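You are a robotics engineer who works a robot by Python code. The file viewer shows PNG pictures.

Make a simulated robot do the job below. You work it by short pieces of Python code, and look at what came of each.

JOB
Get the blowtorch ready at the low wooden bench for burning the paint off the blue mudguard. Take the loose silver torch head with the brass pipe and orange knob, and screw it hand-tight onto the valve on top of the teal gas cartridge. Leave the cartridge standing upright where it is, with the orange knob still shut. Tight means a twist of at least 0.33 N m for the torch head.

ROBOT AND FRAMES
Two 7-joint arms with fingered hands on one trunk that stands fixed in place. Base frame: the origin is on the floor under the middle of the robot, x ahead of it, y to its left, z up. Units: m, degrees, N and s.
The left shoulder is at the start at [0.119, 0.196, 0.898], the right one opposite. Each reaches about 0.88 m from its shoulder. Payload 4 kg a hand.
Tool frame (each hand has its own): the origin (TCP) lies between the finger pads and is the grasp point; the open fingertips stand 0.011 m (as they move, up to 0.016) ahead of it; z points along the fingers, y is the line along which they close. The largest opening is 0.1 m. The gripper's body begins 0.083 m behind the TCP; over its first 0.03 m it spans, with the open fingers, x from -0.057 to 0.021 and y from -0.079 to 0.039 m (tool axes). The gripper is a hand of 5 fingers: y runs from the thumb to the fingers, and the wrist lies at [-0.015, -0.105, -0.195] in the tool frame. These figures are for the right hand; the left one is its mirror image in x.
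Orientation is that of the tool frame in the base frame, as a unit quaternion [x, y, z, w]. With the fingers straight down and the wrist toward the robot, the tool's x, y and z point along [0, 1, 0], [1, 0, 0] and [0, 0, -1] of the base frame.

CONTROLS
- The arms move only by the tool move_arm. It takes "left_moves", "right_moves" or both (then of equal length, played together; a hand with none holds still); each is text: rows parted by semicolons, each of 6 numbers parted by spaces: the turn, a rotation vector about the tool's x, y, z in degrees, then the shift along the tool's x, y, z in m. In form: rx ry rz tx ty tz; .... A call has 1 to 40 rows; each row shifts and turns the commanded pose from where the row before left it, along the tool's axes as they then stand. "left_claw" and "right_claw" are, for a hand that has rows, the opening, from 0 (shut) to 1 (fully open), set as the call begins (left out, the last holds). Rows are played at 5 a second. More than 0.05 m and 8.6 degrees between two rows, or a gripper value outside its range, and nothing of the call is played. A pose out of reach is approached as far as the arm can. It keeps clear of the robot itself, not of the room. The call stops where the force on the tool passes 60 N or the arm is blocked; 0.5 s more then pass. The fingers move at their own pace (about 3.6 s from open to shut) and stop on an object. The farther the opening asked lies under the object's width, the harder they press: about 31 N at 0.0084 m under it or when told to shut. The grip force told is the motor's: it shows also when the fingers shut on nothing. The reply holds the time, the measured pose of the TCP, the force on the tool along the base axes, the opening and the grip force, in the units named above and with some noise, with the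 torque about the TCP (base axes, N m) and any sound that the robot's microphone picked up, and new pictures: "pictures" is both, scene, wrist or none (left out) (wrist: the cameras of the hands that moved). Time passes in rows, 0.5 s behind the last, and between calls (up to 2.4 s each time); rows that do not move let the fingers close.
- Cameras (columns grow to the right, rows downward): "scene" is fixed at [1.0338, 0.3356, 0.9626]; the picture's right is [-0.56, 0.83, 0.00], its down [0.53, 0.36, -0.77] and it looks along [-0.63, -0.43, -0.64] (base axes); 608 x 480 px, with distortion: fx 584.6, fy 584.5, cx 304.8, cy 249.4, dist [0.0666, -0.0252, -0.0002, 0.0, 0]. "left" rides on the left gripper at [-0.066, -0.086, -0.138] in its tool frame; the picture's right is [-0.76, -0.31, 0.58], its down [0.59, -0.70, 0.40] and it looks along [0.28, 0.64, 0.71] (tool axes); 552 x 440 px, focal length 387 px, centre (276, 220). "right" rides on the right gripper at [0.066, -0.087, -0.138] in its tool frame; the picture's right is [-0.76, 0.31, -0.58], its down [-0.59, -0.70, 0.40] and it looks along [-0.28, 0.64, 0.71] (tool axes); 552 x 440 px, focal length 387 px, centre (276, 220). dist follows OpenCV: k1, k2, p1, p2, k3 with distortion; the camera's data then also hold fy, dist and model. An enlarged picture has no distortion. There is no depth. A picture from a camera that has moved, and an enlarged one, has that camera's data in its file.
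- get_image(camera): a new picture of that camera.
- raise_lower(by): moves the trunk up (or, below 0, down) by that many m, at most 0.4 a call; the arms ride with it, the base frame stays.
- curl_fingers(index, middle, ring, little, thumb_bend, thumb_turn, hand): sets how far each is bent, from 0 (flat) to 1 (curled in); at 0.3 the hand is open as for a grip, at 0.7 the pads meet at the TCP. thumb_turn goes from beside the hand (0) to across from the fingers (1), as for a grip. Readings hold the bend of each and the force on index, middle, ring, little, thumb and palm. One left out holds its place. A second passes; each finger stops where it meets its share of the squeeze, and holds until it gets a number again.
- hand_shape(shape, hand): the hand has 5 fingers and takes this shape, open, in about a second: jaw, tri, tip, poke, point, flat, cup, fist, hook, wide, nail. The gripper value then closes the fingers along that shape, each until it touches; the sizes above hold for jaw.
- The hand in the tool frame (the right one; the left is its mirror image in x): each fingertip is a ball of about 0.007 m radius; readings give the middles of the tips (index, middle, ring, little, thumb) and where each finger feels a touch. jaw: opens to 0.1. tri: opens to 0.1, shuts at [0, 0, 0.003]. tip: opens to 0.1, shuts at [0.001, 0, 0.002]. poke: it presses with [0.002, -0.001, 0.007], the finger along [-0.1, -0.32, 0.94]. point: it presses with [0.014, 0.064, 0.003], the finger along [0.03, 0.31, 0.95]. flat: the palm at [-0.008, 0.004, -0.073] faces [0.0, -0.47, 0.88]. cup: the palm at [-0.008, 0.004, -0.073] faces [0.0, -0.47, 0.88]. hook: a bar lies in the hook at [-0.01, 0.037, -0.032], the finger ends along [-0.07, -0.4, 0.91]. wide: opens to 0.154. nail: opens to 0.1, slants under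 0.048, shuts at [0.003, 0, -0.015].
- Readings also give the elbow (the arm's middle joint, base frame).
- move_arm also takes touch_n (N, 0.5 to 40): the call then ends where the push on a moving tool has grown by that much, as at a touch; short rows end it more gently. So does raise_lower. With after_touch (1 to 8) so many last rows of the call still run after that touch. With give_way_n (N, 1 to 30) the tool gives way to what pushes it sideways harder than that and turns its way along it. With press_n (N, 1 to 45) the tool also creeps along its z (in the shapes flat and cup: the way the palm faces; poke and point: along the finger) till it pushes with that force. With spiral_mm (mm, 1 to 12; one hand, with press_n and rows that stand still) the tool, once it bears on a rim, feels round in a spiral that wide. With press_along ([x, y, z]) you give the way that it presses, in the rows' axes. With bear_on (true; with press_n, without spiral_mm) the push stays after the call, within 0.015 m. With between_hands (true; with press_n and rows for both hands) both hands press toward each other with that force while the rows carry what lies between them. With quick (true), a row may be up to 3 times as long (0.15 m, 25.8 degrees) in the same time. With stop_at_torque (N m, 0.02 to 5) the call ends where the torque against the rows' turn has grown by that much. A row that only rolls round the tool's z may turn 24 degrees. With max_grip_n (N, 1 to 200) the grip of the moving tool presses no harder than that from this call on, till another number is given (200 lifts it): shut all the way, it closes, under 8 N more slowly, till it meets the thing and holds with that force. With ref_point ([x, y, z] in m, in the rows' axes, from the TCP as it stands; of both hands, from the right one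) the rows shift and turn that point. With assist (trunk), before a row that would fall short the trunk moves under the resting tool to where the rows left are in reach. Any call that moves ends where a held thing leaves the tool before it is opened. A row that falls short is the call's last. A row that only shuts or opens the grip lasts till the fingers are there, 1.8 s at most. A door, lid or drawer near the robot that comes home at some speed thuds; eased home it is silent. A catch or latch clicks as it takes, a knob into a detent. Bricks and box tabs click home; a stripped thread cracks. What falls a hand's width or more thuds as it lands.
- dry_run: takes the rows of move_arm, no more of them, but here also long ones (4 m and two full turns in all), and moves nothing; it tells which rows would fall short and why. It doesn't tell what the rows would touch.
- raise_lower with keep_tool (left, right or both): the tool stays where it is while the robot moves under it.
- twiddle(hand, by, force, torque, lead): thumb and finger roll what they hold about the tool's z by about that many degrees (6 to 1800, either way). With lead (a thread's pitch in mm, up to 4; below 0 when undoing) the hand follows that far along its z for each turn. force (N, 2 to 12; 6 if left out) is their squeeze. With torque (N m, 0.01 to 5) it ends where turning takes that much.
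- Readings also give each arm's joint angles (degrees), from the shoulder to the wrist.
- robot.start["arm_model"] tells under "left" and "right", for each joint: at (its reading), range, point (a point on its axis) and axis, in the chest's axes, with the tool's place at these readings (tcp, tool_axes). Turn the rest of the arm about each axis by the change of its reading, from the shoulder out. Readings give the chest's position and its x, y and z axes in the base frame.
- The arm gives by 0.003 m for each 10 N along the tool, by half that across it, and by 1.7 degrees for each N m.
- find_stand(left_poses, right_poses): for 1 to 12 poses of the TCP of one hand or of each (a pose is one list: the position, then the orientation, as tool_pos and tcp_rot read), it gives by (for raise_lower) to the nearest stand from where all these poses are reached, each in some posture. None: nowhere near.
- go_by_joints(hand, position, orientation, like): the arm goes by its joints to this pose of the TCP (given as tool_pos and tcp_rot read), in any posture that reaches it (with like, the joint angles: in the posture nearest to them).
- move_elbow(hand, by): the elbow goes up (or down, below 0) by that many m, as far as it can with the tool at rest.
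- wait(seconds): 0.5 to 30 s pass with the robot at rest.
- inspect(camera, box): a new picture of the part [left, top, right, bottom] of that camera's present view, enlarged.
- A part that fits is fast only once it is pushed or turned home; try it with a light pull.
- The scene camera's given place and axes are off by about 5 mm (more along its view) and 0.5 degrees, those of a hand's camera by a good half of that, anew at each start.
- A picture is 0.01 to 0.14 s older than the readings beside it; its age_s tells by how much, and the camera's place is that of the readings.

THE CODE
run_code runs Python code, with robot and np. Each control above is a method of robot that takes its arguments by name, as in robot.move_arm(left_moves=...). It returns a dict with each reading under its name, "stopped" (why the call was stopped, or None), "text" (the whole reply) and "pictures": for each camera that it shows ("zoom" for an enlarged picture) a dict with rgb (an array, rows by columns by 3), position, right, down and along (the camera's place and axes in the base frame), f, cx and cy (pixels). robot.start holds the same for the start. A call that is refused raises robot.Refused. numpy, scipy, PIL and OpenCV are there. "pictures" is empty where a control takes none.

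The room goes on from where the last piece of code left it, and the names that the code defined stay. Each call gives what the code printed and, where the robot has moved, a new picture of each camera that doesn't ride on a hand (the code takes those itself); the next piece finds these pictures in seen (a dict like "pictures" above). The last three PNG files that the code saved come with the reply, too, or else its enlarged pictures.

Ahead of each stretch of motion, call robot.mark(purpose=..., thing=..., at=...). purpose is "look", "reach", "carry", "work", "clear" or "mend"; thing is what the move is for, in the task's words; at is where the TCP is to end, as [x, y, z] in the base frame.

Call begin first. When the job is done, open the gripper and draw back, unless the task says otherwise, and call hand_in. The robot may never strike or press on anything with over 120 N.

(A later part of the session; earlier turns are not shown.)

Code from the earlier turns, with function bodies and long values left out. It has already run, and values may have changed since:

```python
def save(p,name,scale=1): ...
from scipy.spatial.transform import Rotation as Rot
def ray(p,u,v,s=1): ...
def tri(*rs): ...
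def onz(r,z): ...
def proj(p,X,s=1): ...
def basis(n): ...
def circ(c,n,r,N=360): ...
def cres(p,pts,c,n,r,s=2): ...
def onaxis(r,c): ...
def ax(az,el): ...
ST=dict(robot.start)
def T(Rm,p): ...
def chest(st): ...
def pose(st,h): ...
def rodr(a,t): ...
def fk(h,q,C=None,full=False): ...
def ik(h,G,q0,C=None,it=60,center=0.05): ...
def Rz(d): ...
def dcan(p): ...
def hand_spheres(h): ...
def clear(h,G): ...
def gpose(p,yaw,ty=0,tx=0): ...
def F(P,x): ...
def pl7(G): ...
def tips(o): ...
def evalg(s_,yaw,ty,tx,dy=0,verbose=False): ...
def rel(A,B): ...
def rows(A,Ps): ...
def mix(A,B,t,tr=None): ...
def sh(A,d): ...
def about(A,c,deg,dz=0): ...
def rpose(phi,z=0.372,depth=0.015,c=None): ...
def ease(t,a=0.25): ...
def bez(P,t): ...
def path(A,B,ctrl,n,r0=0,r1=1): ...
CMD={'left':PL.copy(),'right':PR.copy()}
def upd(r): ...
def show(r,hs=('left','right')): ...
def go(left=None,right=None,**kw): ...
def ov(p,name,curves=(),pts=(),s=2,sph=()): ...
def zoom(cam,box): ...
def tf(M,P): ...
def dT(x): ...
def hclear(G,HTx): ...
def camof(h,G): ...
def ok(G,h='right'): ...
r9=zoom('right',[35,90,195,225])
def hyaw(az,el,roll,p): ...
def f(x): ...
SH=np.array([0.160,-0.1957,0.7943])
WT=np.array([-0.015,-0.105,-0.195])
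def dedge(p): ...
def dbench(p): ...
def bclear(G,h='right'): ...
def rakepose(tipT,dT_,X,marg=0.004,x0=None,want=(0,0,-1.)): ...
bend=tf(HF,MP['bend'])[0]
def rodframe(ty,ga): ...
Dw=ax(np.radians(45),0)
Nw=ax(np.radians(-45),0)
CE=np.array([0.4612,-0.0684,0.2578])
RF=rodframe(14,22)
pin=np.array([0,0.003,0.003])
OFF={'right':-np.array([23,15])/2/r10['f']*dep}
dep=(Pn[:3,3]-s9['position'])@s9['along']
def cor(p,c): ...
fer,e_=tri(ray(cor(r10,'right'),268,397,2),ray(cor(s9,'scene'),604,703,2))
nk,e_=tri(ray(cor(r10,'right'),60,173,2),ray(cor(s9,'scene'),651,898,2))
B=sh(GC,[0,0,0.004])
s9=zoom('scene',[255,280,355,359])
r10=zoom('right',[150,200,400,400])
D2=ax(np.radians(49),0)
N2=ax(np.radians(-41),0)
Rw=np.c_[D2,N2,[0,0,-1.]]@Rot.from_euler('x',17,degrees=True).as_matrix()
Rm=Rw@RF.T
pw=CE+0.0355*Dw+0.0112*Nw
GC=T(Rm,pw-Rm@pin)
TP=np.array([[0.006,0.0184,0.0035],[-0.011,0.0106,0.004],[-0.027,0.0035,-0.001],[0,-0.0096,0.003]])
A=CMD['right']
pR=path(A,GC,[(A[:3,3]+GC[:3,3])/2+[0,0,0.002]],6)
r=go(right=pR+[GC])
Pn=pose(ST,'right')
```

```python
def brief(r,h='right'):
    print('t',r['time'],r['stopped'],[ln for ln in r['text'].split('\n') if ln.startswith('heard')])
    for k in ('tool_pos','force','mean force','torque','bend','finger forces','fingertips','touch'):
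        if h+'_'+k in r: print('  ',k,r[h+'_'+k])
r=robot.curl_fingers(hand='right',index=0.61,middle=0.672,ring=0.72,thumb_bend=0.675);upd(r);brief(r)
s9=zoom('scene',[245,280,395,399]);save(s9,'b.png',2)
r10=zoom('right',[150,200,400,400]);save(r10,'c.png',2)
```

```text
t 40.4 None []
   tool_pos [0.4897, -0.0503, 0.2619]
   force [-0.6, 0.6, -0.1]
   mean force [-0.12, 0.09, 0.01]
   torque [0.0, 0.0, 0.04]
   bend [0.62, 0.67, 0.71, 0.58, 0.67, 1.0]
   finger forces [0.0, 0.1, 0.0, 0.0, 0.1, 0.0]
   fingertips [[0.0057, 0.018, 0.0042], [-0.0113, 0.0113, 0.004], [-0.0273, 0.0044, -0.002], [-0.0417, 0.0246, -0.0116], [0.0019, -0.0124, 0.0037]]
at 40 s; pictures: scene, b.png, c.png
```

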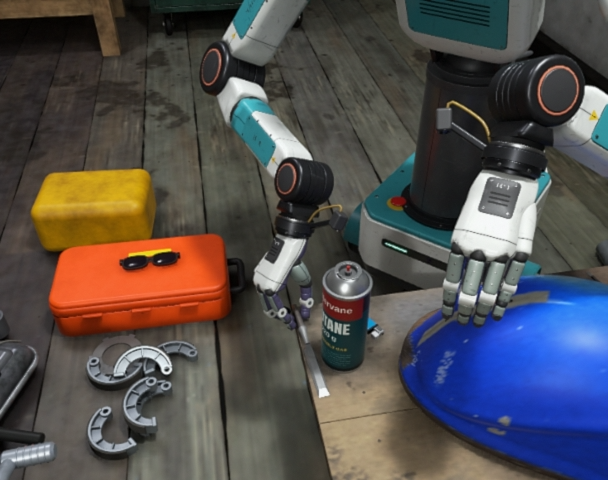

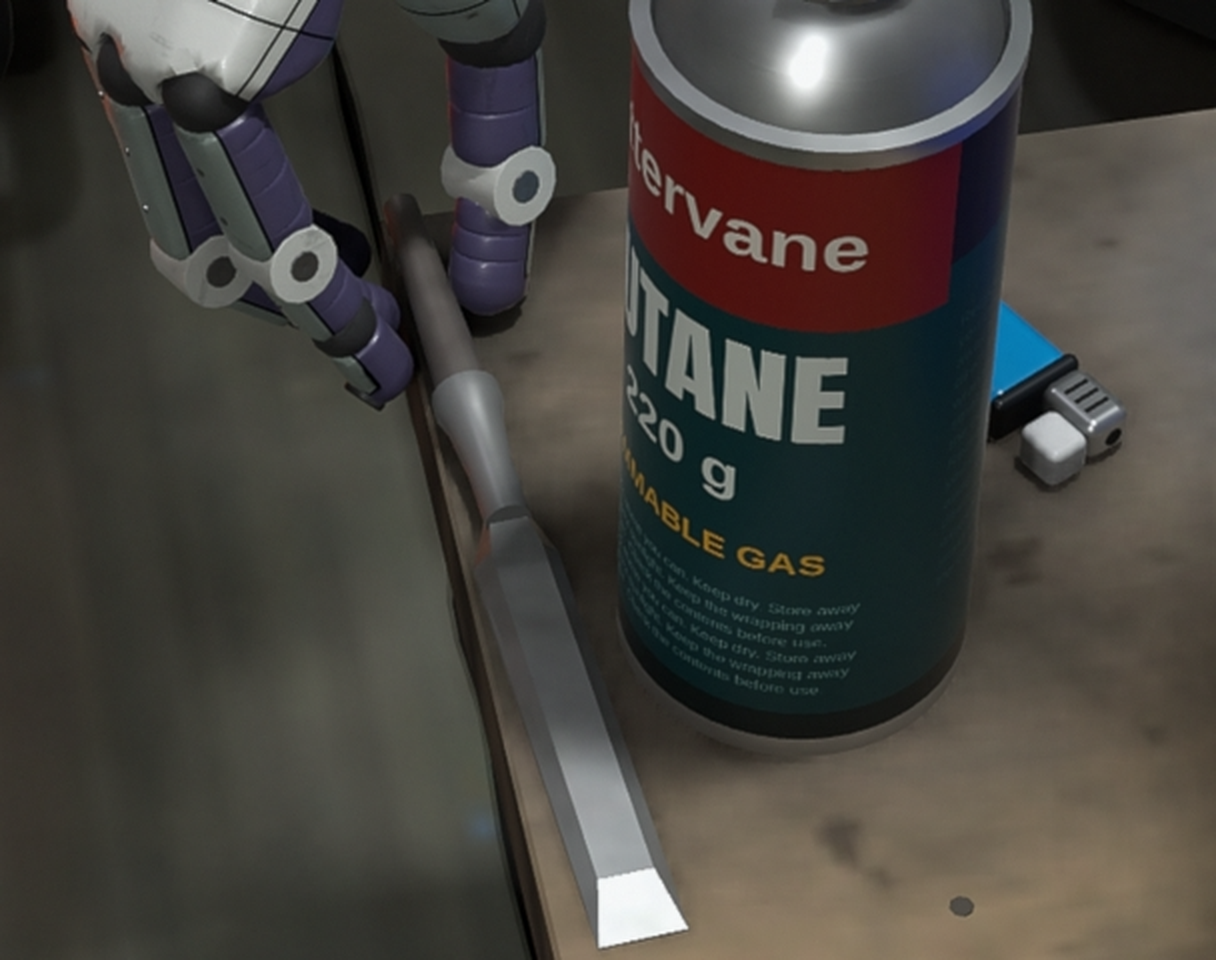

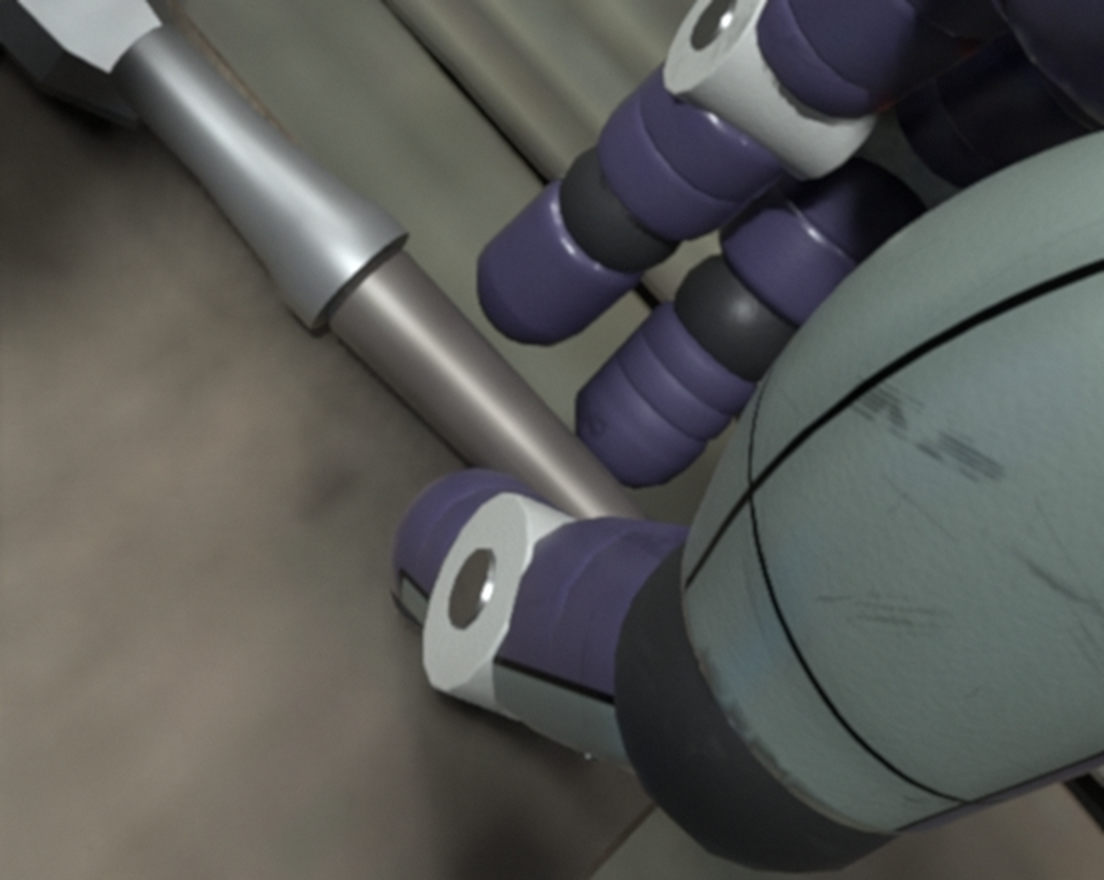

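```python
r=robot.curl_fingers(hand='right',index=0.635,middle=0.695,ring=0.745,thumb_bend=0.77);upd(r);brief(r)
s9=zoom('scene',[245,280,395,399]);save(s9,'b.png',2)
r10=zoom('right',[150,200,400,400]);save(r10,'c.png',2)
def normals(r,h='right'):
    for i,t in enumerate(r.get(h+'_touch',[])):
        if t is not None and not isinstance(t,str) and i<5:
            v=np.array(t)-r[h+'_fingertips'][i];print('   n',i,(v/np.linalg.norm(v)).round(2),round(np.linalg.norm(v),4))
normals(r)
```

```text
t 42.3 None []
   tool_pos [0.4914, -0.0504, 0.2612]
   force [-0.5, 0.0, 0.2]
   mean force [-0.68, 0.01, 0.46]
   torque [-0.03, 0.04, -0.02]
   bend [0.51, 0.66, 0.73, 0.58, 0.78, 1.0]
   finger forces [8.1, 11.4, 0.1, 0.0, 19.7, 0.0]
   fingertips [[0.0066, 0.0298, 0.0056], [-0.01, 0.0115, 0.0048], [-0.0268, 0.002, -0.0037], [-0.0417, 0.0246, -0.0116], [0.0079, 0.0096, -0.0073]]
   touch [[0.0079, 0.025, 0.0041], [-0.0061, 0.0144, -0.0055], None, None, [0.0052, 0.0116, -0.0043]]
   n 0 [ 0.25 -0.92 -0.29] 0.0052
   n 1 [ 0.34  0.25 -0.9 ] 0.0114
   n 4 [-0.6   0.44  0.67] 0.0045
at 42 s; pictures: scene, b.png, c.png
```

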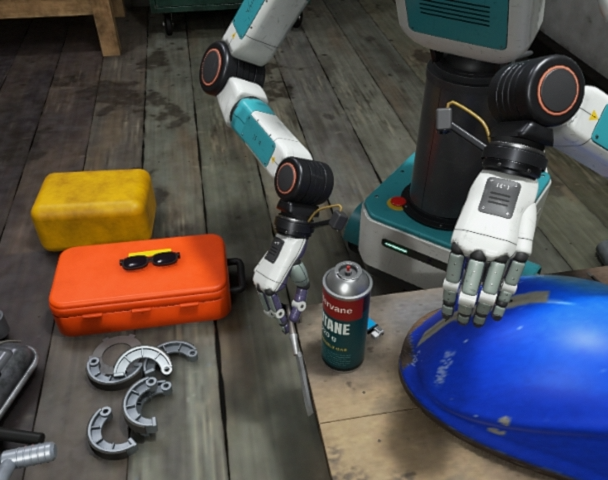

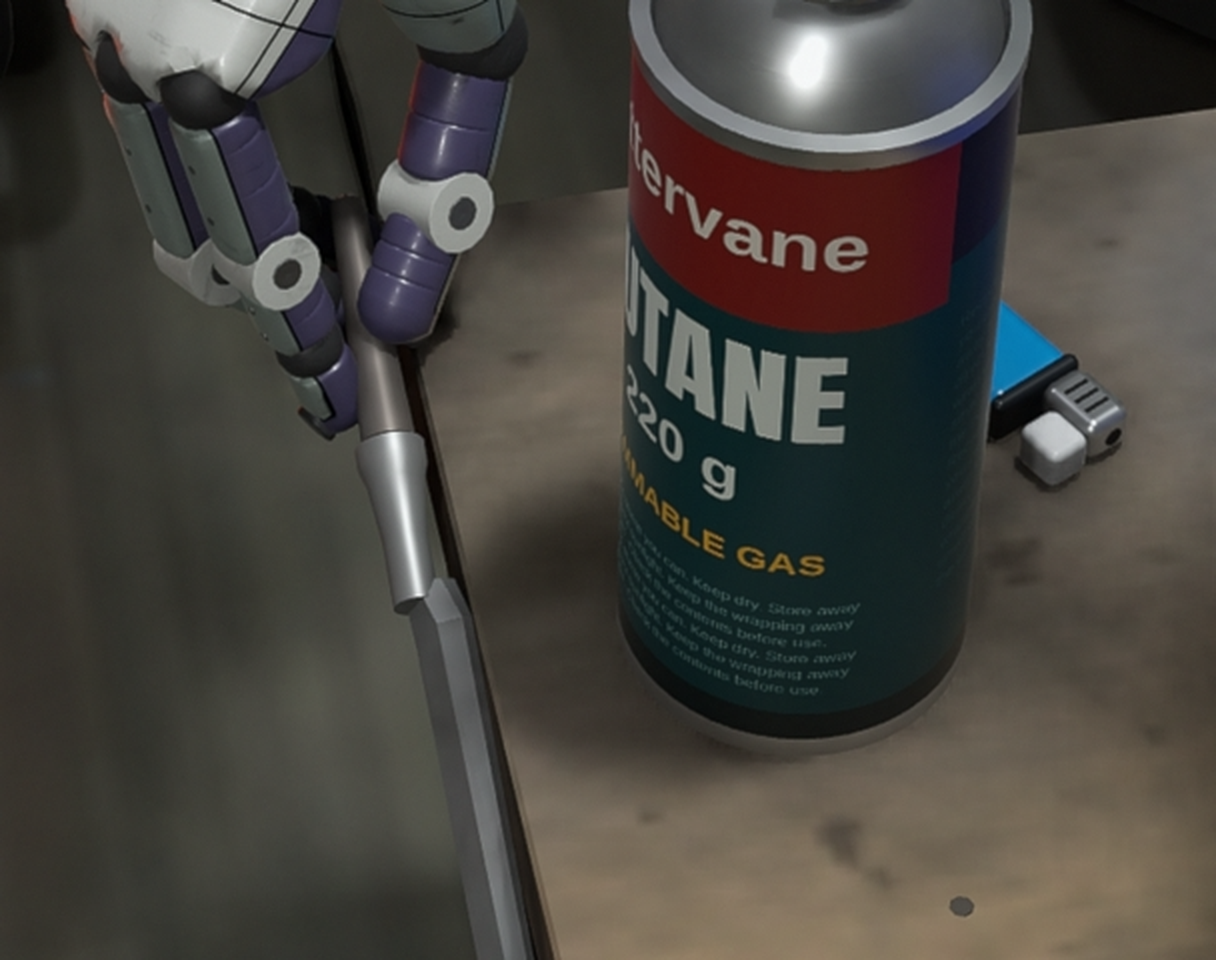

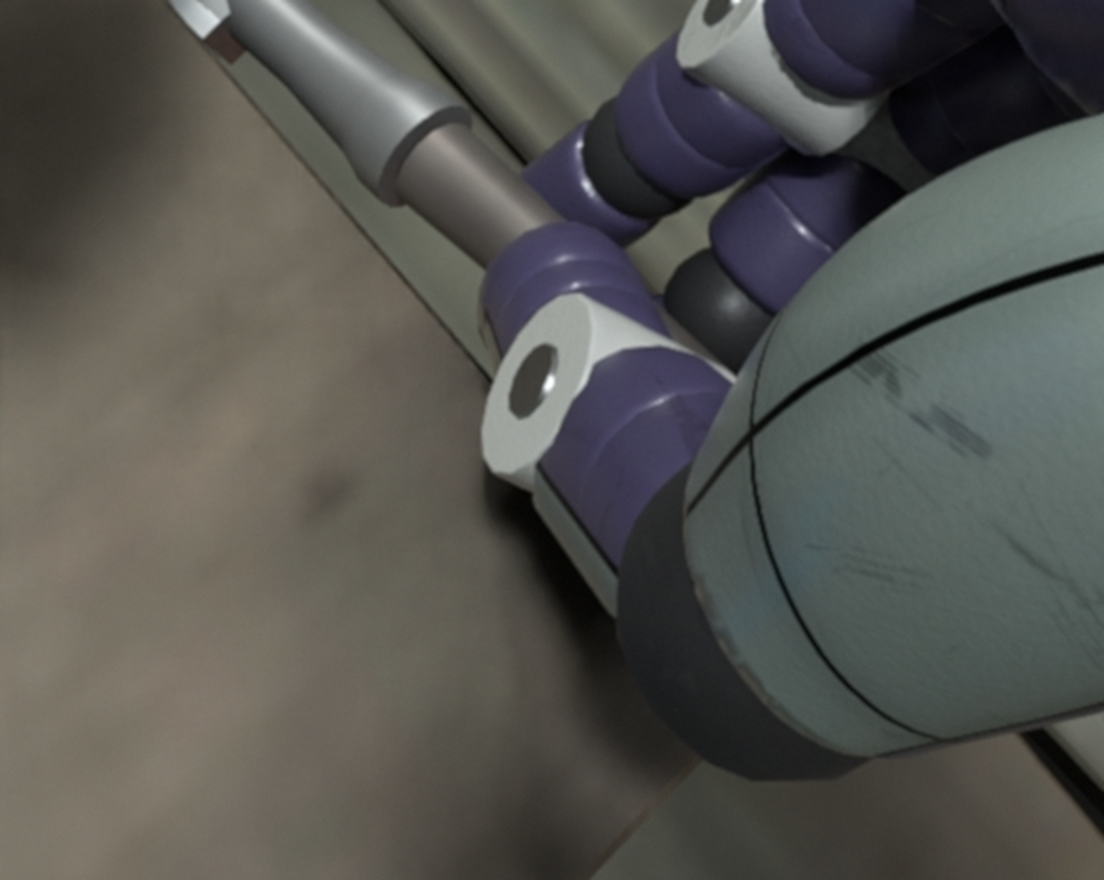

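```python
s10=zoom('scene',[235,295,405,429]);save(s10,'b.png',2)
r11=zoom('right',[30,90,330,329]);save(r11,'c.png',2);Pc=pose(ST,'right')
```

```text
at 42 s; pictures: b.png, c.png
```

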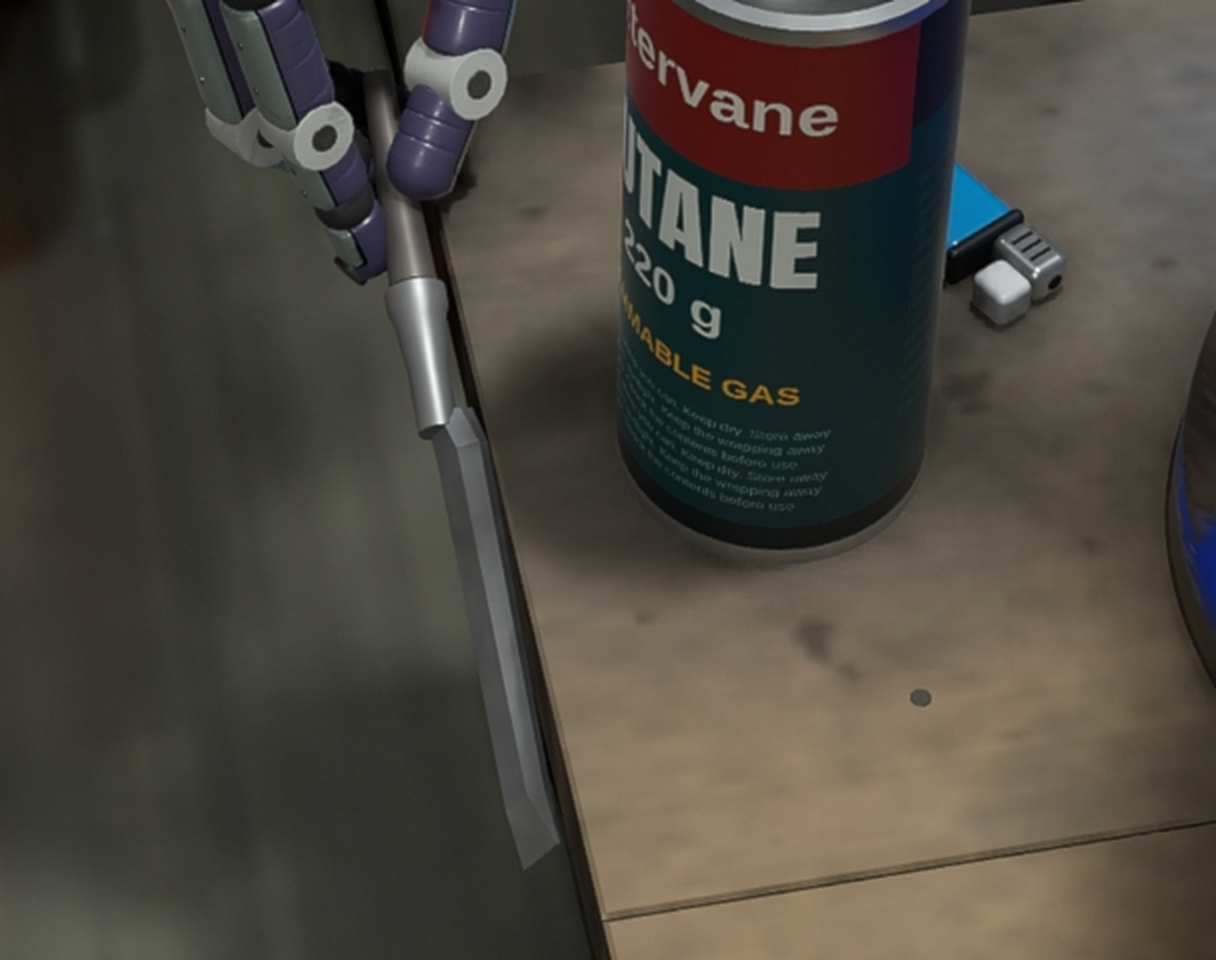

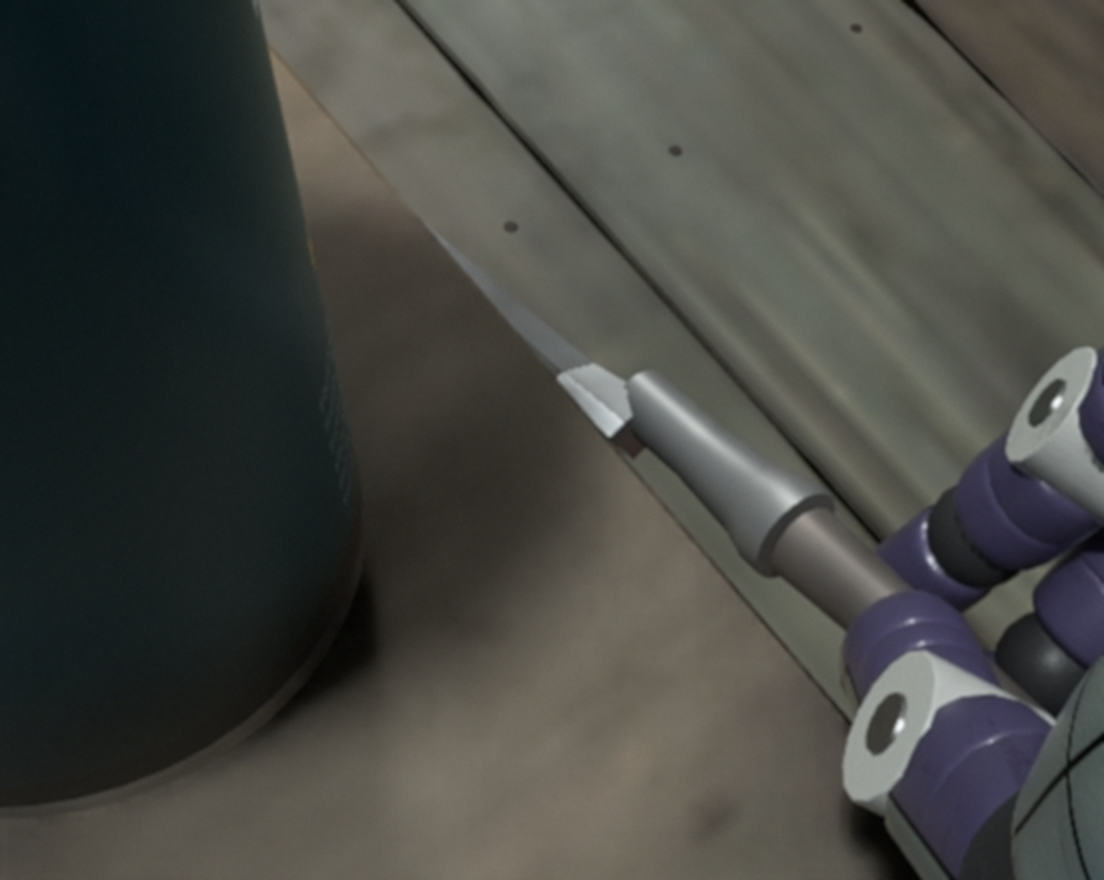

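```python
sc_=cor(s10,'scene');rc_=cor(r11,'right')
fer,e1=tri(ray(rc_,797,535,2),ray(sc_,416,291,2));nk,e2=tri(ray(rc_,625,395,2),ray(sc_,437,430,2));print(fer,e1,nk,e2,(nk-fer)/np.linalg.norm(nk-fer))
def onsph(r_,c,R_):
    o,d=r_;b=(c-o)@d;q=b*b-((c-o)@(c-o)-R_*R_);q=np.sqrt(max(q,0));return o+d*(b-q),o+d*(b+q)
print(onsph(ray(sc_,542,855,2),fer,0.1285));print('end',onsph(ray(sc_,377,73,2),fer,0.0566))
Pi=np.linalg.inv(Pc)
print('fer T',tf(Pi,fer),'neck T',tf(Pi,nk))
for X in onsph(ray(sc_,542,855,2),fer,0.1285): print(tf(Pi,X),np.linalg.norm(tf(Pi,X)-WT),dedge(X),proj(rc_,X,2))
```

```text
[ 0.523  -0.0366  0.2556] [0.0, 0.0] [ 0.5461 -0.0131  0.2459] [0.0015, 0.0015] [ 0.6724  0.6847 -0.2811]
(array([0.6047, 0.0526, 0.2125]), array([0.5754, 0.0333, 0.1614]))
end (array([ 0.5153, -0.0516,  0.3096]), array([ 0.484 , -0.0749,  0.2703]))
fer T [[0.0218 0.0259 0.0084]] neck T [[0.0478 0.0416 0.0247]]
[[0.116  0.081  0.0763]] 0.35402595597242414 [0.0049] [[281.6762 133.9757]]
[[0.0721 0.0693 0.1184]] 0.3690619611698053 [-0.0021] [[386.7953 434.535 ]]
at 42 s; pictures: none, as the robot has not moved
```

```python
tipT=np.array([0.116,0.081,0.0763]);ferT=np.array([0.0218,0.0259,0.0084]);dC=(tipT-ferT)/np.linalg.norm(tipT-ferT)
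def rake(X,az,lean=0,side=0,tipT_=None):
    tp=tipT if tipT_ is None else tipT_
    d_=(tp-ferT)/np.linalg.norm(tp-ferT)
    a=(tp-WT);a=a-(a@d_)*d_;a/=np.linalg.norm(a)
    aw=ax(np.radians(az),0);dw=np.array([0,0,-1.]);sw=np.cross(dw,aw)
    Rm=Rot.from_rotvec(np.radians(side)*aw).as_matrix()@Rot.from_rotvec(np.radians(lean)*sw).as_matrix()@np.c_[dw,aw,sw]@np.c_[d_,a,np.cross(d_,a)].T
    return T(Rm,np.array(X)-Rm@tp)
FS=[(np.array(p),r_) for p,r_ in [((0.006,0.03,0.005),0.009),((0.008,0.036,-0.033),0.01),((0.01,0.03,-0.07),0.012),((-0.011,0.035,-0.028),0.01),((-0.011,0.032,-0.07),0.012),((-0.03,0.03,-0.03),0.01),((-0.042,0.025,-0.012),0.009),((-0.046,0.03,-0.045),0.01),((-0.047,0.02,-0.08),0.012),((0,0.01,0.003),0.01)]]
def bclear2(G): return min(bclear(G),min((round(float(dbench(tf(G,p))[0]-r_),3),'fing') for p,r_ in FS),(round(float(dbench(tf(G,ferT+np.outer(np.linspace(0,0.1285,8),dC))).min()-0.003),3),'chisel'))
X0=np.r_[bend[:2]+0.03*ax(np.radians(54),0)[:2],0.004]
for az in (55,65,75,85):
  for side in (0,10):
    G=rake(X0,az,0,side);w=tf(G,WT)[0];print(az,side,G[:3,:3]@dC,w,round(np.linalg.norm(w-SH),3),bclear2(G),bclear2(sh(G,[0,0,0.03])),'cam',camof('right',G)['position'],dedge(camof('right',G)['position']),'m',G[:3,:3]@[-0.6,0.7,0.3])
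A=CMD['right'];G=rake(X0+[0,0,0.03],72,0,6)
pR=path(A,G,[A[:3,3]+0.05*Nw+[0,0,0.005],G[:3,3]+0.03*Nw+[0,0,0.03]],20,0.08,1)
print(max(np.linalg.norm(rel(a_,b_)[:3]) for a_,b_ in zip([A]+pR[:-1],pR)))
for g in pR: print(g[:3,3],tf(g,tipT)[0],bclear2(g),clear('right',g)[0])
print(robot.dry_run(right_moves=rows(A,pR+[rake(X0,72,0,6),rake([0.52,-0.13,0.004],60)]))['text'])
```

```text
55 0 [-0. -0. -1.] [ 0.5697 -0.0535  0.3231] 0.64 (-0.031, 'palm2') (-0.031, 'palm2') cam [ 0.5825 -0.0755  0.2263] [0.0798] m [ 0.0608  0.9674 -0.0188]
55 10 [-0.1422  0.0996 -0.9848] [ 0.615  -0.0853  0.3182] 0.668 (0.006, 'palm2') (0.006, 'fing') cam [ 0.6138 -0.0974  0.2189] [0.1175] m [0.0644 0.9649 0.0692]
65 0 [-0. -0. -1.] [ 0.5928 -0.0669  0.3231] 0.653 (-0.022, 'palm2') (-0.022, 'palm2') cam [ 0.6093 -0.0863  0.2263] [0.1064] m [-0.1081  0.9633 -0.0188]
65 10 [-0.1574  0.0734 -0.9848] [ 0.643  -0.0903  0.3182] 0.686 (0.013, 'fing') (0.011, 'fing') cam [ 0.6439 -0.1024  0.2189] [0.1423] m [-0.1041  0.9614  0.0692]
75 0 [-0. -0. -1.] [ 0.618  -0.0761  0.3231] 0.668 (-0.019, 'fing') (-0.021, 'fing') cam [ 0.6375 -0.0923  0.2263] [0.1306] m [-0.2737  0.9299 -0.0188]
75 10 [-0.1677  0.0449 -0.9848] [ 0.6715 -0.0904  0.3182] 0.707 (0.014, 'fing') (0.01, 'fing') cam [ 0.6745 -0.1022  0.2189] [0.1637] m [-0.2695  0.9288  0.0692]
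85 0 [-0. -0. -1.] [ 0.6443 -0.0807  0.3231] 0.685 (-0.012, 'fing') (-0.019, 'fing') cam [ 0.6664 -0.0933  0.2263] [0.1517] m [-0.4311  0.8682 -0.0188]
85 10 [-0.173   0.0151 -0.9848] [ 0.6995 -0.0855  0.3182] 0.728 (0.013, 'fing') (0.009, 'fing') cam [ 0.7045 -0.0966  0.2189] [0.181] m [-0.4267  0.8679  0.0692]
12.882449668166325
[ 0.4923 -0.052   0.2616] [0.6061 0.0508 0.2135] (0.0, 'fing') (0.051, 'cam')
[ 0.4947 -0.0538  0.2618] [0.6085 0.049  0.2137] (0.003, 'fing') (0.051, 'cam')
[ 0.4995 -0.056   0.2619] [0.6132 0.0469 0.2138] (0.007, 'fing') (0.049, 'cam')
[ 0.5075 -0.0574  0.2615] [0.6266 0.0383 0.2114] (0.013, 'fing') (0.043, 'cam')
[ 0.5199 -0.0566  0.2602] [0.6486 0.0218 0.2042] (0.021, 'fing') (0.04, 'cam')
[ 0.5359 -0.0528  0.2577] [0.671  0.0055 0.193 ] (0.028, 'fing') (0.048, 'thumbm')
[ 0.5536 -0.0462  0.2543] [ 0.6904 -0.0081  0.179 ] (0.035, 'fing') (0.046, 'thumbm')
[ 0.5724 -0.0375  0.2501] [ 0.7061 -0.0185  0.1628] (0.038, 'fing') (0.052, 'thumbm')
[ 0.5918 -0.027   0.2452] [ 0.7175 -0.0253  0.1451] (0.033, 'fing') (0.065, 'thumbm')
[ 0.611  -0.0153  0.2397] [ 0.7246 -0.0281  0.1267] (0.028, 'fing') (0.074, 'palm')
[ 0.6294 -0.0029  0.2337] [ 0.7272 -0.0265  0.1084] (0.024, 'fing') (0.077, 'palm2')
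[0.6465 0.0098 0.2274] [ 0.7255 -0.0206  0.0908] (0.019, 'fing') (0.072, 'palm2')
[0.6616 0.0223 0.2209] [ 0.72   -0.0105  0.0748] (0.015, 'fing') (0.068, 'palm2')
[0.674  0.0341 0.2142] [0.7108 0.0034 0.0608] (0.012, 'fing') (0.065, 'palm2')
[0.6832 0.0448 0.2076] [0.6987 0.0207 0.0494] (0.006, 'fing') (0.062, 'palm2')
[0.6882 0.053  0.2016] [0.6855 0.0383 0.0416] (0.003, 'fing') (0.06, 'palm2')
[0.6896 0.0582 0.1972] [0.674  0.0529 0.0373] (0.0, 'fing') (0.057, 'palm2')
[0.6892 0.0612 0.194 ] [0.6651 0.0636 0.0351] (-0.001, 'fing') (0.055, 'palm2')
[0.6883 0.0626 0.1922] [0.6596 0.07   0.0342] (-0.002, 'fing') (0.053, 'palm2')
[0.6879 0.0631 0.1916] [0.6577 0.0722 0.034 ] (-0.002, 'fing') (0.053, 'palm2')
right hand would fall short: row 21 (row 21: the arm is stretched; short by 0.03 m and 0.0 degrees; another posture of the arm reaches the last pose; with assist the robot looks for a place from which the rows are in reach)
right fingertips at the last pose, as now bent (base frame): [[0.519, -0.118, 0.144], [0.533, -0.12, 0.164], [0.536, -0.118, 0.184], [0.519, -0.095, 0.19], [0.52, -0.136, 0.157]]
at 42 s; pictures: scene
```

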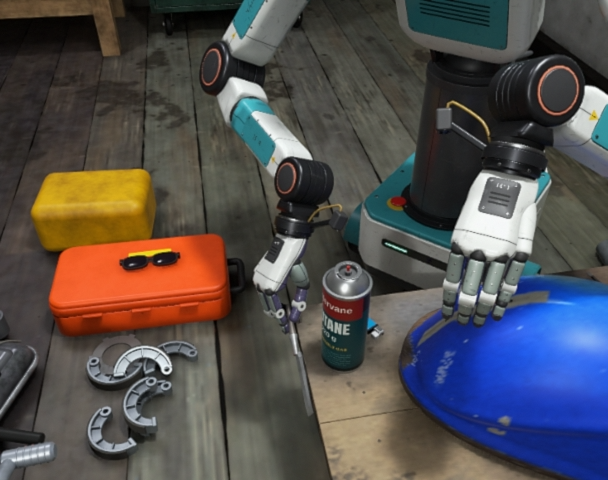

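```python
pull=ax(np.radians(58),0);X0=np.r_[bend[:2]+0.026*ax(np.radians(54),0)[:2],0.005]
res=[]
for az in range(-10,70,5):
  for lean in range(-20,21,4):
    for side in range(0,41,4):
        G=rake(X0,az,lean,side);w=tf(G,WT)[0];rr=np.linalg.norm(w-SH)
        if rr>0.656: continue
        c=min(bclear2(G),bclear2(sh(G,[0,0,0.025])))
        if c[0]<0.012: continue
        d_=G[:3,:3]@dC;fw=d_@pull;sd=d_@np.cross([0,0,1],pull)
        res.append((round(max(fw,0)*1.5+abs(sd),3),az,lean,side,round(fw,2),round(sd,2),round(rr,3),c,(G[:3,:3]@[-0.6,0.7,0.3]).round(2)))
res.sort(key=lambda t:t[0])
for x in res[:15]:print(x)
c1=onsph(ray(sc_,559,842,2),fer,0.1288)[0];c2=onsph(ray(sc_,526,869,2),fer,0.1288)[0];wC=Pi[:3,:3]@(c1-c2);print('blade width dir',wC,np.linalg.norm(wC));wC/=np.linalg.norm(wC)
```

```text
(np.float64(0.353), 25, -8, 16, np.float64(0.03), np.float64(0.3), np.float64(0.652), (0.014, 'palm2'), array([0.52, 0.82, 0.01]))
(np.float64(0.377), 30, -4, 16, np.float64(0.07), np.float64(0.28), np.float64(0.649), (0.012, 'palm2'), array([0.46, 0.85, 0.07]))
(np.float64(0.387), 15, -12, 16, np.float64(0.03), np.float64(0.34), np.float64(0.653), (0.017, 'palm2'), array([ 0.64,  0.73, -0.04]))
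(np.float64(0.388), 20, -8, 16, np.float64(0.06), np.float64(0.3), np.float64(0.646), (0.012, 'palm2'), array([0.59, 0.77, 0.01]))
(np.float64(0.415), 35, 0, 16, np.float64(0.11), np.float64(0.25), np.float64(0.648), (0.012, 'palm2'), array([0.4 , 0.88, 0.12]))
(np.float64(0.427), 10, -12, 16, np.float64(0.06), np.float64(0.33), np.float64(0.647), (0.015, 'palm2'), array([ 0.7 ,  0.67, -0.04]))
(np.float64(0.448), 5, -16, 16, np.float64(0.05), np.float64(0.38), np.float64(0.656), (0.022, 'cam2'), array([ 0.74,  0.62, -0.1 ]))
(np.float64(0.467), 40, 4, 16, np.float64(0.15), np.float64(0.24), np.float64(0.651), (0.014, 'palm2'), array([0.33, 0.9 , 0.18]))
(np.float64(0.501), 20, -8, 20, np.float64(0.1), np.float64(0.35), np.float64(0.652), (0.026, 'palm2'), array([0.59, 0.77, 0.05]))
(np.float64(0.515), 25, -4, 20, np.float64(0.13), np.float64(0.32), np.float64(0.65), (0.023, 'palm2'), array([0.54, 0.8 , 0.1 ]))
(np.float64(0.536), 15, -8, 20, np.float64(0.13), np.float64(0.34), np.float64(0.645), (0.022, 'palm2'), array([0.65, 0.71, 0.05]))
(np.float64(0.543), 10, -12, 20, np.float64(0.11), np.float64(0.38), np.float64(0.65), (0.028, 'palm2'), array([ 0.7 ,  0.67, -0.01]))
(np.float64(0.543), 30, 0, 20, np.float64(0.16), np.float64(0.3), np.float64(0.65), (0.022, 'palm2'), array([0.48, 0.83, 0.16]))
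(np.float64(0.544), 20, -4, 20, np.float64(0.16), np.float64(0.31), np.float64(0.642), (0.019, 'palm2'), array([0.6 , 0.75, 0.1 ]))
(np.float64(0.566), 25, 0, 20, np.float64(0.19), np.float64(0.29), np.float64(0.642), (0.017, 'palm2'), array([0.55, 0.79, 0.16]))
blade width dir [ 0.0119 -0.0057 -0.0118] 0.017697991320188424
at 42 s; pictures: none, as the robot has not moved
```

```python
def steps(A,P): return round(max(np.linalg.norm(rel(a_,b_)[:3]) for a_,b_ in zip([A]+P[:-1],P)),1)
A=CMD['right'];GK=rake(X0,22,-8,17);G=sh(GK,[0,0,0.03]+0.008*Nw)
pR=path(A,G,[A[:3,3]+0.05*Nw+[0,0,0.005],G[:3,3]+0.02*Nw-0.03*Dw+[0,0,0.02]],26,0.08,1)
print(steps(A,pR));cs=[(bclear2(g),clear('right',g)[0]) for g in pR]
for g,c in list(zip(pR,cs))[1::2]: print(g[:3,3],tf(g,tipT)[0],c,round(np.linalg.norm(tf(g,WT)[0]-SH),3))
d=robot.dry_run(right_moves=rows(A,pR+[GK,rake([0.52,-0.13,0.004],22,-20,5)]));print(d['text'])
if 'every row' in d['text'] and min(c[0][0] for c in cs[5:])>0.01 and min(c[1][0] for c in cs)>0.015:
    robot.mark(purpose='mend',thing='torch head (raking it into reach with the chisel)',at=[float(x) for x in GK[:3,3]])
    r=go(right=pR,pictures='wrist');brief(r);print(r['right_joint angles']);save(r['pictures']['right'],'a.png',2)
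    Pn=pose(ST,'right');r12=zoom('right',[30,90,330,329]);ov(cor(r12,'right'),'c.png',pts=tf(Pn,[tipT,ferT]))
    s11=zoom('scene',[190,320,392,480]);ov(cor(s11,'scene'),'b.png',pts=tf(Pn,[tipT,ferT]))
```

```text
7.6
[ 0.4934 -0.0529  0.2617] [0.6071 0.0499 0.2136] ((0.001, 'fing'), (0.051, 'cam')) 0.425
[ 0.4998 -0.0569  0.2617] [0.6136 0.046  0.2135] ((0.008, 'fing'), (0.05, 'cam')) 0.428
[ 0.514  -0.0606  0.2598] [0.6156 0.0536 0.21  ] ((0.014, 'chisel'), (0.047, 'cam')) 0.436
[ 0.5372 -0.0609  0.2545] [0.6162 0.0677 0.199 ] ((0.014, 'chisel'), (0.045, 'cam')) 0.453
[ 0.5646 -0.0568  0.2465] [0.6189 0.0801 0.182 ] ((0.023, 'chisel'), (0.042, 'cam')) 0.476
[ 0.594  -0.0492  0.2366] [0.6233 0.0893 0.1605] ((0.036, 'chisel'), (0.039, 'cam')) 0.503
[ 0.6235 -0.0389  0.2256] [0.6294 0.0943 0.1358] ((0.052, 'chisel'), (0.038, 'cam')) 0.532
[ 0.6511 -0.0268  0.2141] [0.6367 0.0947 0.1099] ((0.052, 'cam'), (0.043, 'cam')) 0.561
[ 0.675  -0.0138  0.203 ] [0.6447 0.0902 0.0843] ((0.035, 'cam'), (0.053, 'cam')) 0.588
[ 0.6929 -0.0009  0.193 ] [0.6525 0.0815 0.061 ] ((0.036, 'fing'), (0.063, 'wrist')) 0.61
[0.7017 0.0087 0.1864] [0.6578 0.0721 0.0454] ((0.031, 'fing'), (0.064, 'wrist')) 0.624
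[0.7045 0.014  0.1831] [0.6603 0.0656 0.0374] ((0.027, 'palm2'), (0.064, 'wrist')) 0.63
[0.705  0.0157 0.1821] [0.661  0.0633 0.035 ] ((0.025, 'palm2'), (0.064, 'wrist')) 0.632
every row is in reach
right fingertips at the last pose, as now bent (base frame): [[0.574, -0.112, 0.132], [0.59, -0.122, 0.148], [0.6, -0.121, 0.166], [0.603, -0.092, 0.17], [0.569, -0.127, 0.149]]
t 48.0 None []
   tool_pos [0.7054, 0.0179, 0.1826]
   force [0.1, -0.4, -0.1]
   torque [-0.04, 0.03, 0.0]
   bend [0.52, 0.66, 0.73, 0.58, 0.78, 1.0]
   finger forces [6.9, 11.4, 0.0, 0.0, 19.1, 0.1]
   fingertips [[0.0062, 0.028, 0.0052], [-0.0101, 0.0119, 0.0056], [-0.0268, 0.002, -0.0037], [-0.0417, 0.0246, -0.0116], [0.0079, 0.0096, -0.0073]]
   touch [[0.0074, 0.024, 0.0043], [-0.0074, 0.0133, -0.0052], None, None, [0.0045, 0.0109, -0.0037]]
[83.4, 7.7, -117.3, 45.9, 1.4, -1.1, 15.4]
at 48 s; pictures: scene, a.png, c.png, b.png
```

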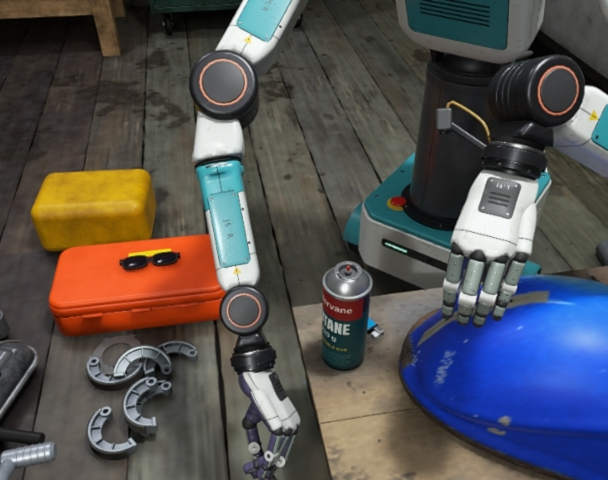

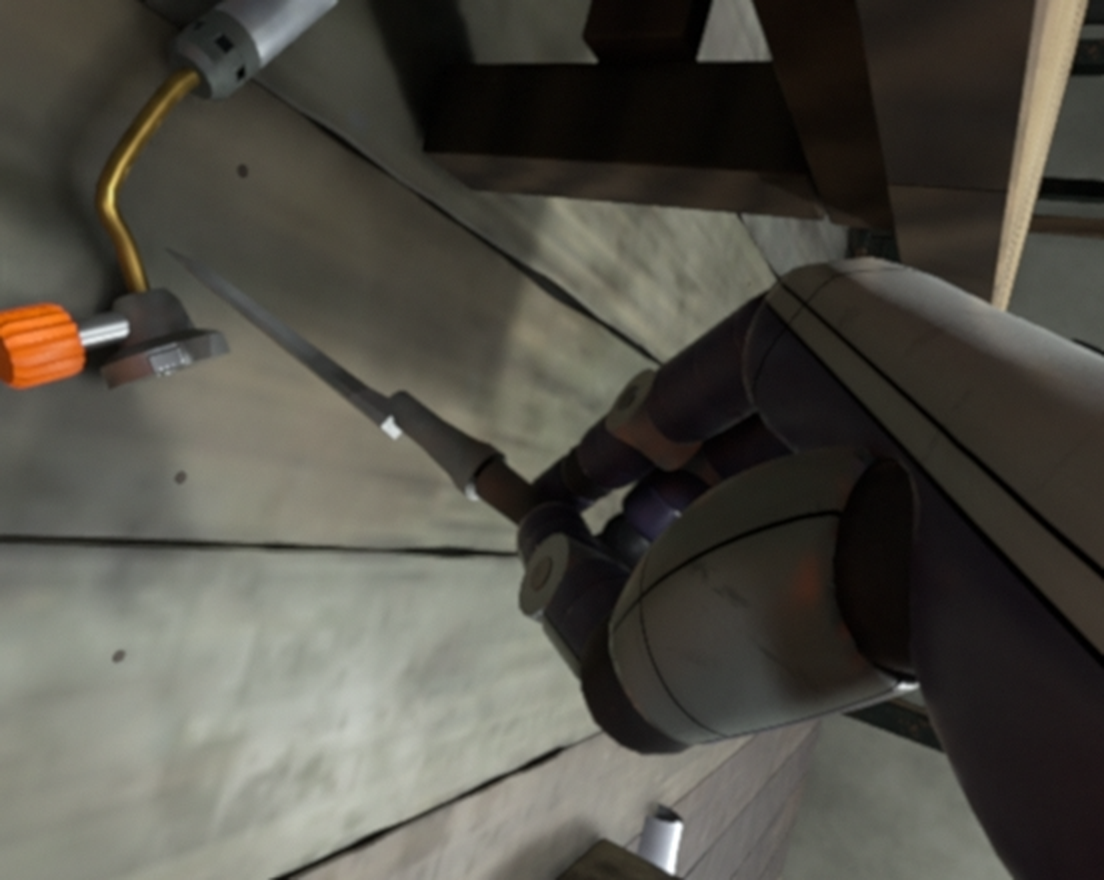

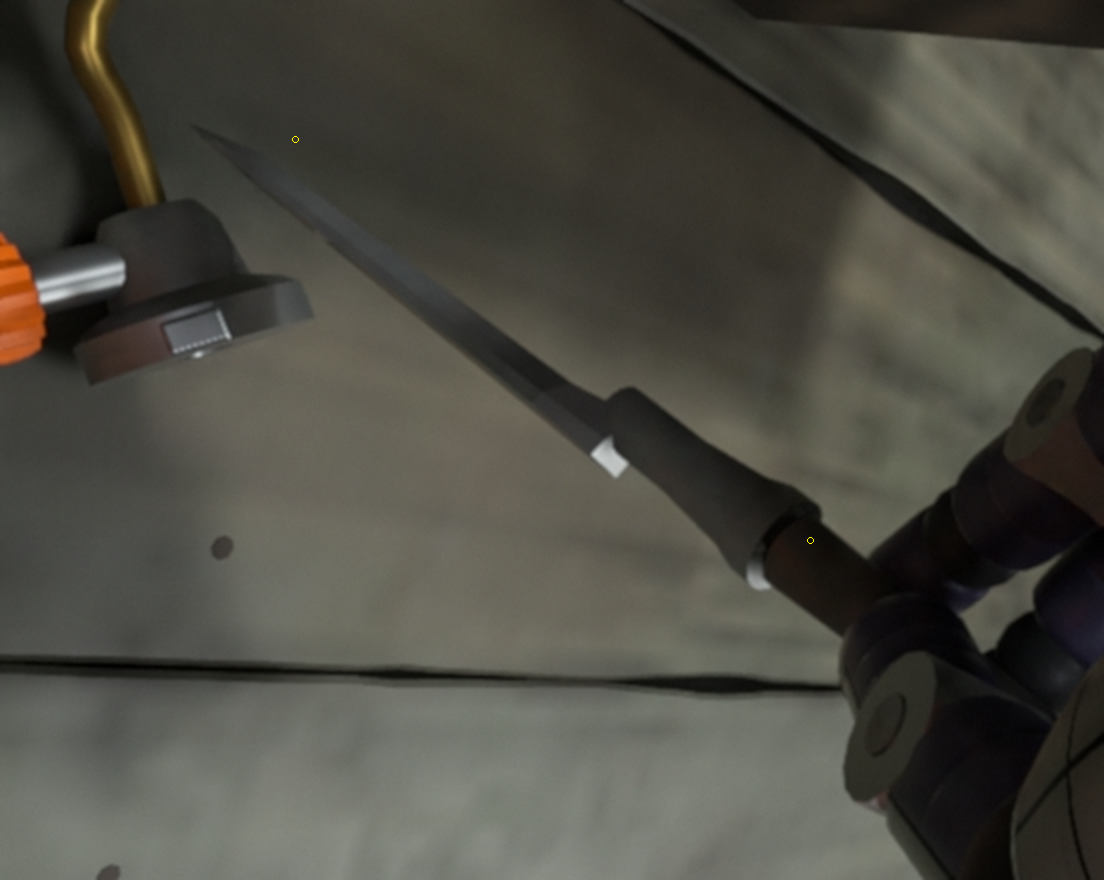

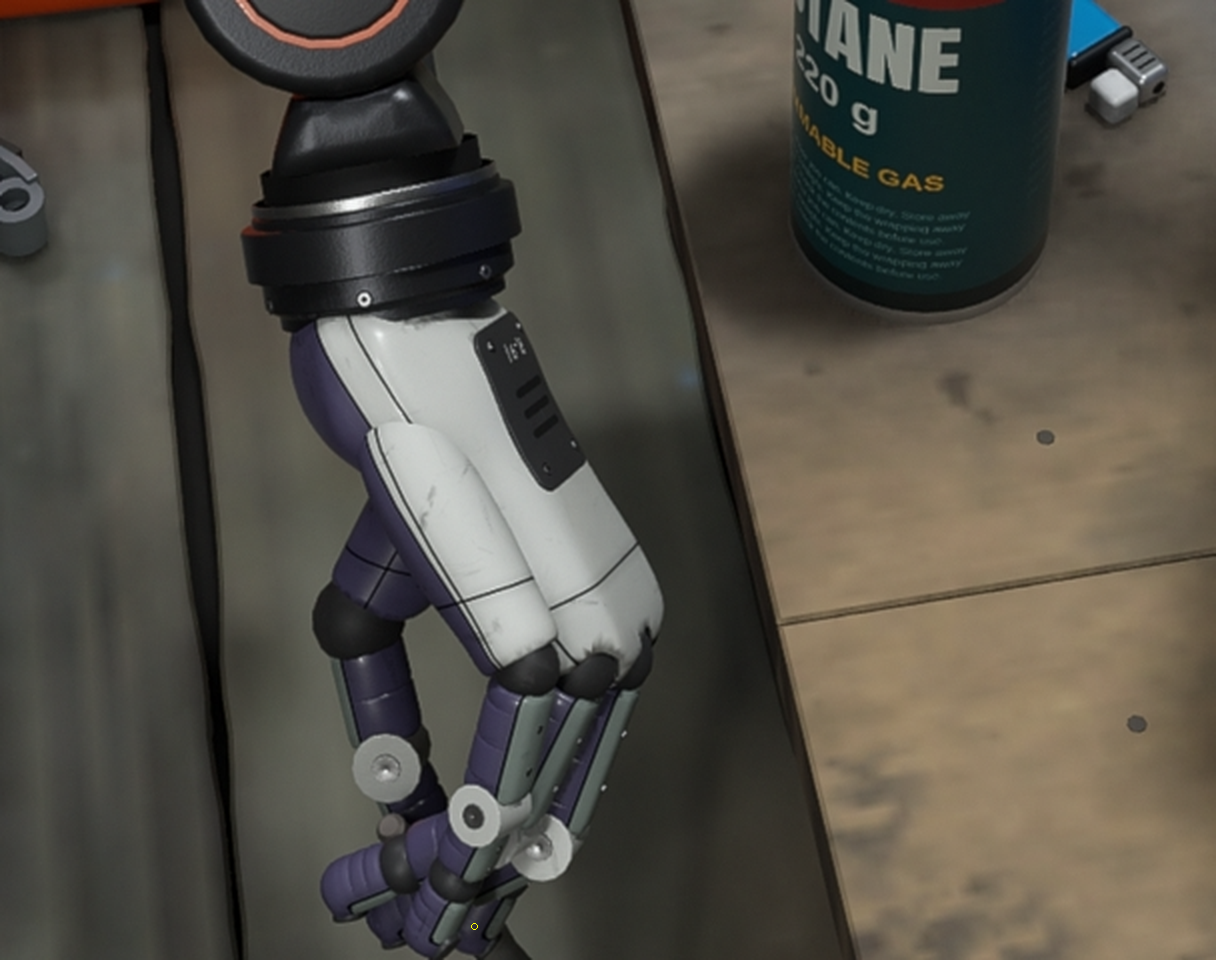

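```python
rc_=cor(r12,'right');sc_=cor(s11,'scene');Pi=np.linalg.inv(Pn)
def nearest(r_,X):
    o,d=r_;return o+d*((X-o)@d)
fer=nearest(ray(rc_,785,548,2),tf(Pn,ferT)[0]);print(fer,tf(Pi,fer))
for X in onsph(ray(rc_,190,123,2),fer,0.1288): print(X,tf(Pi,X),(X-fer)/0.1288)
for X in onsph(ray(sc_,392,828,2),fer,0.0566): print('end',X,(fer-X)/np.linalg.norm(fer-X))
print('old',tf(Pn,tipT),Pn[:3,:3]@dC,Pn[:3,:3]@wC)
Rr=cor(r['pictures']['right'],'right')
print('bend',onz(ray(Rr,105,197,2),0.0112),'pipe at body',onz(ray(Rr,138,290,2),0.0113),'root',onz(ray(Rr,192,75,2),0.01),tri(ray(Rr,105,197,2),ray(cor(r9,'right'),560,583,2)))
print(Rr['position'],camof('right',Pn)['position'],rc_['position'])
```

```text
[0.6921 0.035  0.1546] [[0.0238 0.0239 0.0105]]
[ 0.5939 -0.038   0.1946] [[ 0.0867 -0.0437 -0.0792]] [-0.7631 -0.567   0.3101]
[0.652  0.0493 0.0331] [[0.128  0.0676 0.0724]] [-0.3117  0.111  -0.9437]
end [0.7053 0.026  0.2089] [-0.2326  0.1592 -0.9595]
end [ 0.6691 -0.0081  0.1261] [0.4079 0.7614 0.5038]
old [[0.6618 0.0648 0.0351]] [-0.2346  0.2118 -0.9487] [-0.9007 -0.4155  0.1265]
bend [0.6388 0.0507 0.0112] pipe at body [0.6683 0.0466 0.0113] root [0.6159 0.0963 0.01  ] (array([0.6376, 0.048 , 0.0156]), [0.0004, 0.0004])
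[ 0.5713 -0.0719  0.2573] [ 0.5743 -0.0702  0.2609] [ 0.5713 -0.0719  0.2573]
at 48 s; pictures: none, as the robot has not moved
```

```python
cn=onsph(ray(rc_,190,123,2),fer,0.1288)[1];ferT=tf(Pi,fer)[0];tipT=tf(Pi,cn+0.008*np.array([0.9,0.42,-0.2]))[0];dC=(tipT-ferT)/np.linalg.norm(tipT-ferT);print(tipT,np.linalg.norm(tipT-WT))
X0=np.array([0.654,0.071,0.005]);res=[]
for az in range(0,50,5):
  for lean in range(-16,13,2):
    for side in range(10,30,2):
        G=rake(X0,az,lean,side);rr=np.linalg.norm(tf(G,WT)[0]-SH)
        if rr>0.656: continue
        c=min(bclear2(G),bclear2(sh(G,[0,0,0.015])))
        if c[0]<0.012: continue
        d_=G[:3,:3]@dC;fw=d_@pull;sd=d_@np.cross([0,0,1],pull)
        res.append((round(max(fw,0)*1.5+abs(sd)+0.01*np.linalg.norm(rel(Pn,G)[:3]),3),az,lean,side,round(fw,2),round(sd,2),round(rr,3),c,np.linalg.norm(rel(Pn,G)[:3]).round(1)))
res.sort(key=lambda t:t[0]);print(res[:3])
RK=res[0][1:4];GK=rake(X0,*RK);A=CMD['right']
pR=path(A,GK,[GK[:3,3]+[0,0,0.025]],8)
for g in pR:print(tf(g,tipT)[0],bclear2(g))
d=robot.dry_run(right_moves=rows(A,pR));print(d['text'])
if 'every row' in d['text']:
    r=go(right=pR,touch_n=2.5,pictures='wrist');brief(r);print(GK[:3,3]);save(r['pictures']['right'],'a.png',2);Pn=pose(ST,'right');print(tf(Pn,tipT))
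```

```text
[0.123  0.0703 0.0782] 0.35269489496650624
[(np.float64(0.349), 25, -10, 16, np.float64(0.0), np.float64(0.32), np.float64(0.654), (0.014, 'palm2'), np.float64(2.3)), (np.float64(0.361), 30, -8, 16, np.float64(0.01), np.float64(0.31), np.float64(0.655), (0.014, 'palm2'), np.float64(4.7)), (np.float64(0.399), 30, -6, 16, np.float64(0.04), np.float64(0.29), np.float64(0.65), (0.012, 'palm2'), np.float64(5.4))]
[0.658  0.0526 0.0311] (0.024, 'palm2')
[0.6572 0.0566 0.0299] (0.021, 'palm2')
[0.6563 0.0611 0.0274] (0.018, 'palm2')
[0.6555 0.0648 0.0236] (0.016, 'palm2')
[0.6549 0.0677 0.0186] (0.015, 'palm2')
[0.6544 0.0698 0.0124] (0.014, 'palm2')
[0.6541 0.0708 0.007 ] (0.014, 'palm2')
[0.654 0.071 0.005] (0.014, 'palm2')
every row is in reach
right fingertips at the last pose, as now bent (base frame): [[0.697, 0.058, 0.141], [0.711, 0.045, 0.154], [0.72, 0.039, 0.173], [0.722, 0.065, 0.185], [0.69, 0.041, 0.152]]
t 50.0 None []
   tool_pos [0.7009, 0.0334, 0.1549]
   force [0.4, 0.0, -0.2]
   torque [0.0, -0.03, 0.0]
   bend [0.52, 0.66, 0.73, 0.58, 0.78, 1.0]
   finger forces [6.8, 11.5, 0.0, 0.1, 19.1, 0.1]
   fingertips [[0.0062, 0.028, 0.0052], [-0.0101, 0.0119, 0.0056], [-0.0268, 0.002, -0.0037], [-0.0417, 0.0246, -0.0116], [0.0079, 0.0096, -0.0073]]
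   touch [[0.0072, 0.0235, 0.0044], [-0.0081, 0.0143, -0.0051], None, None, [0.0053, 0.0126, -0.0042]]
[0.7026 0.0306 0.154 ]
[[0.652  0.0722 0.0056]]
at 50 s; pictures: scene, a.png
```

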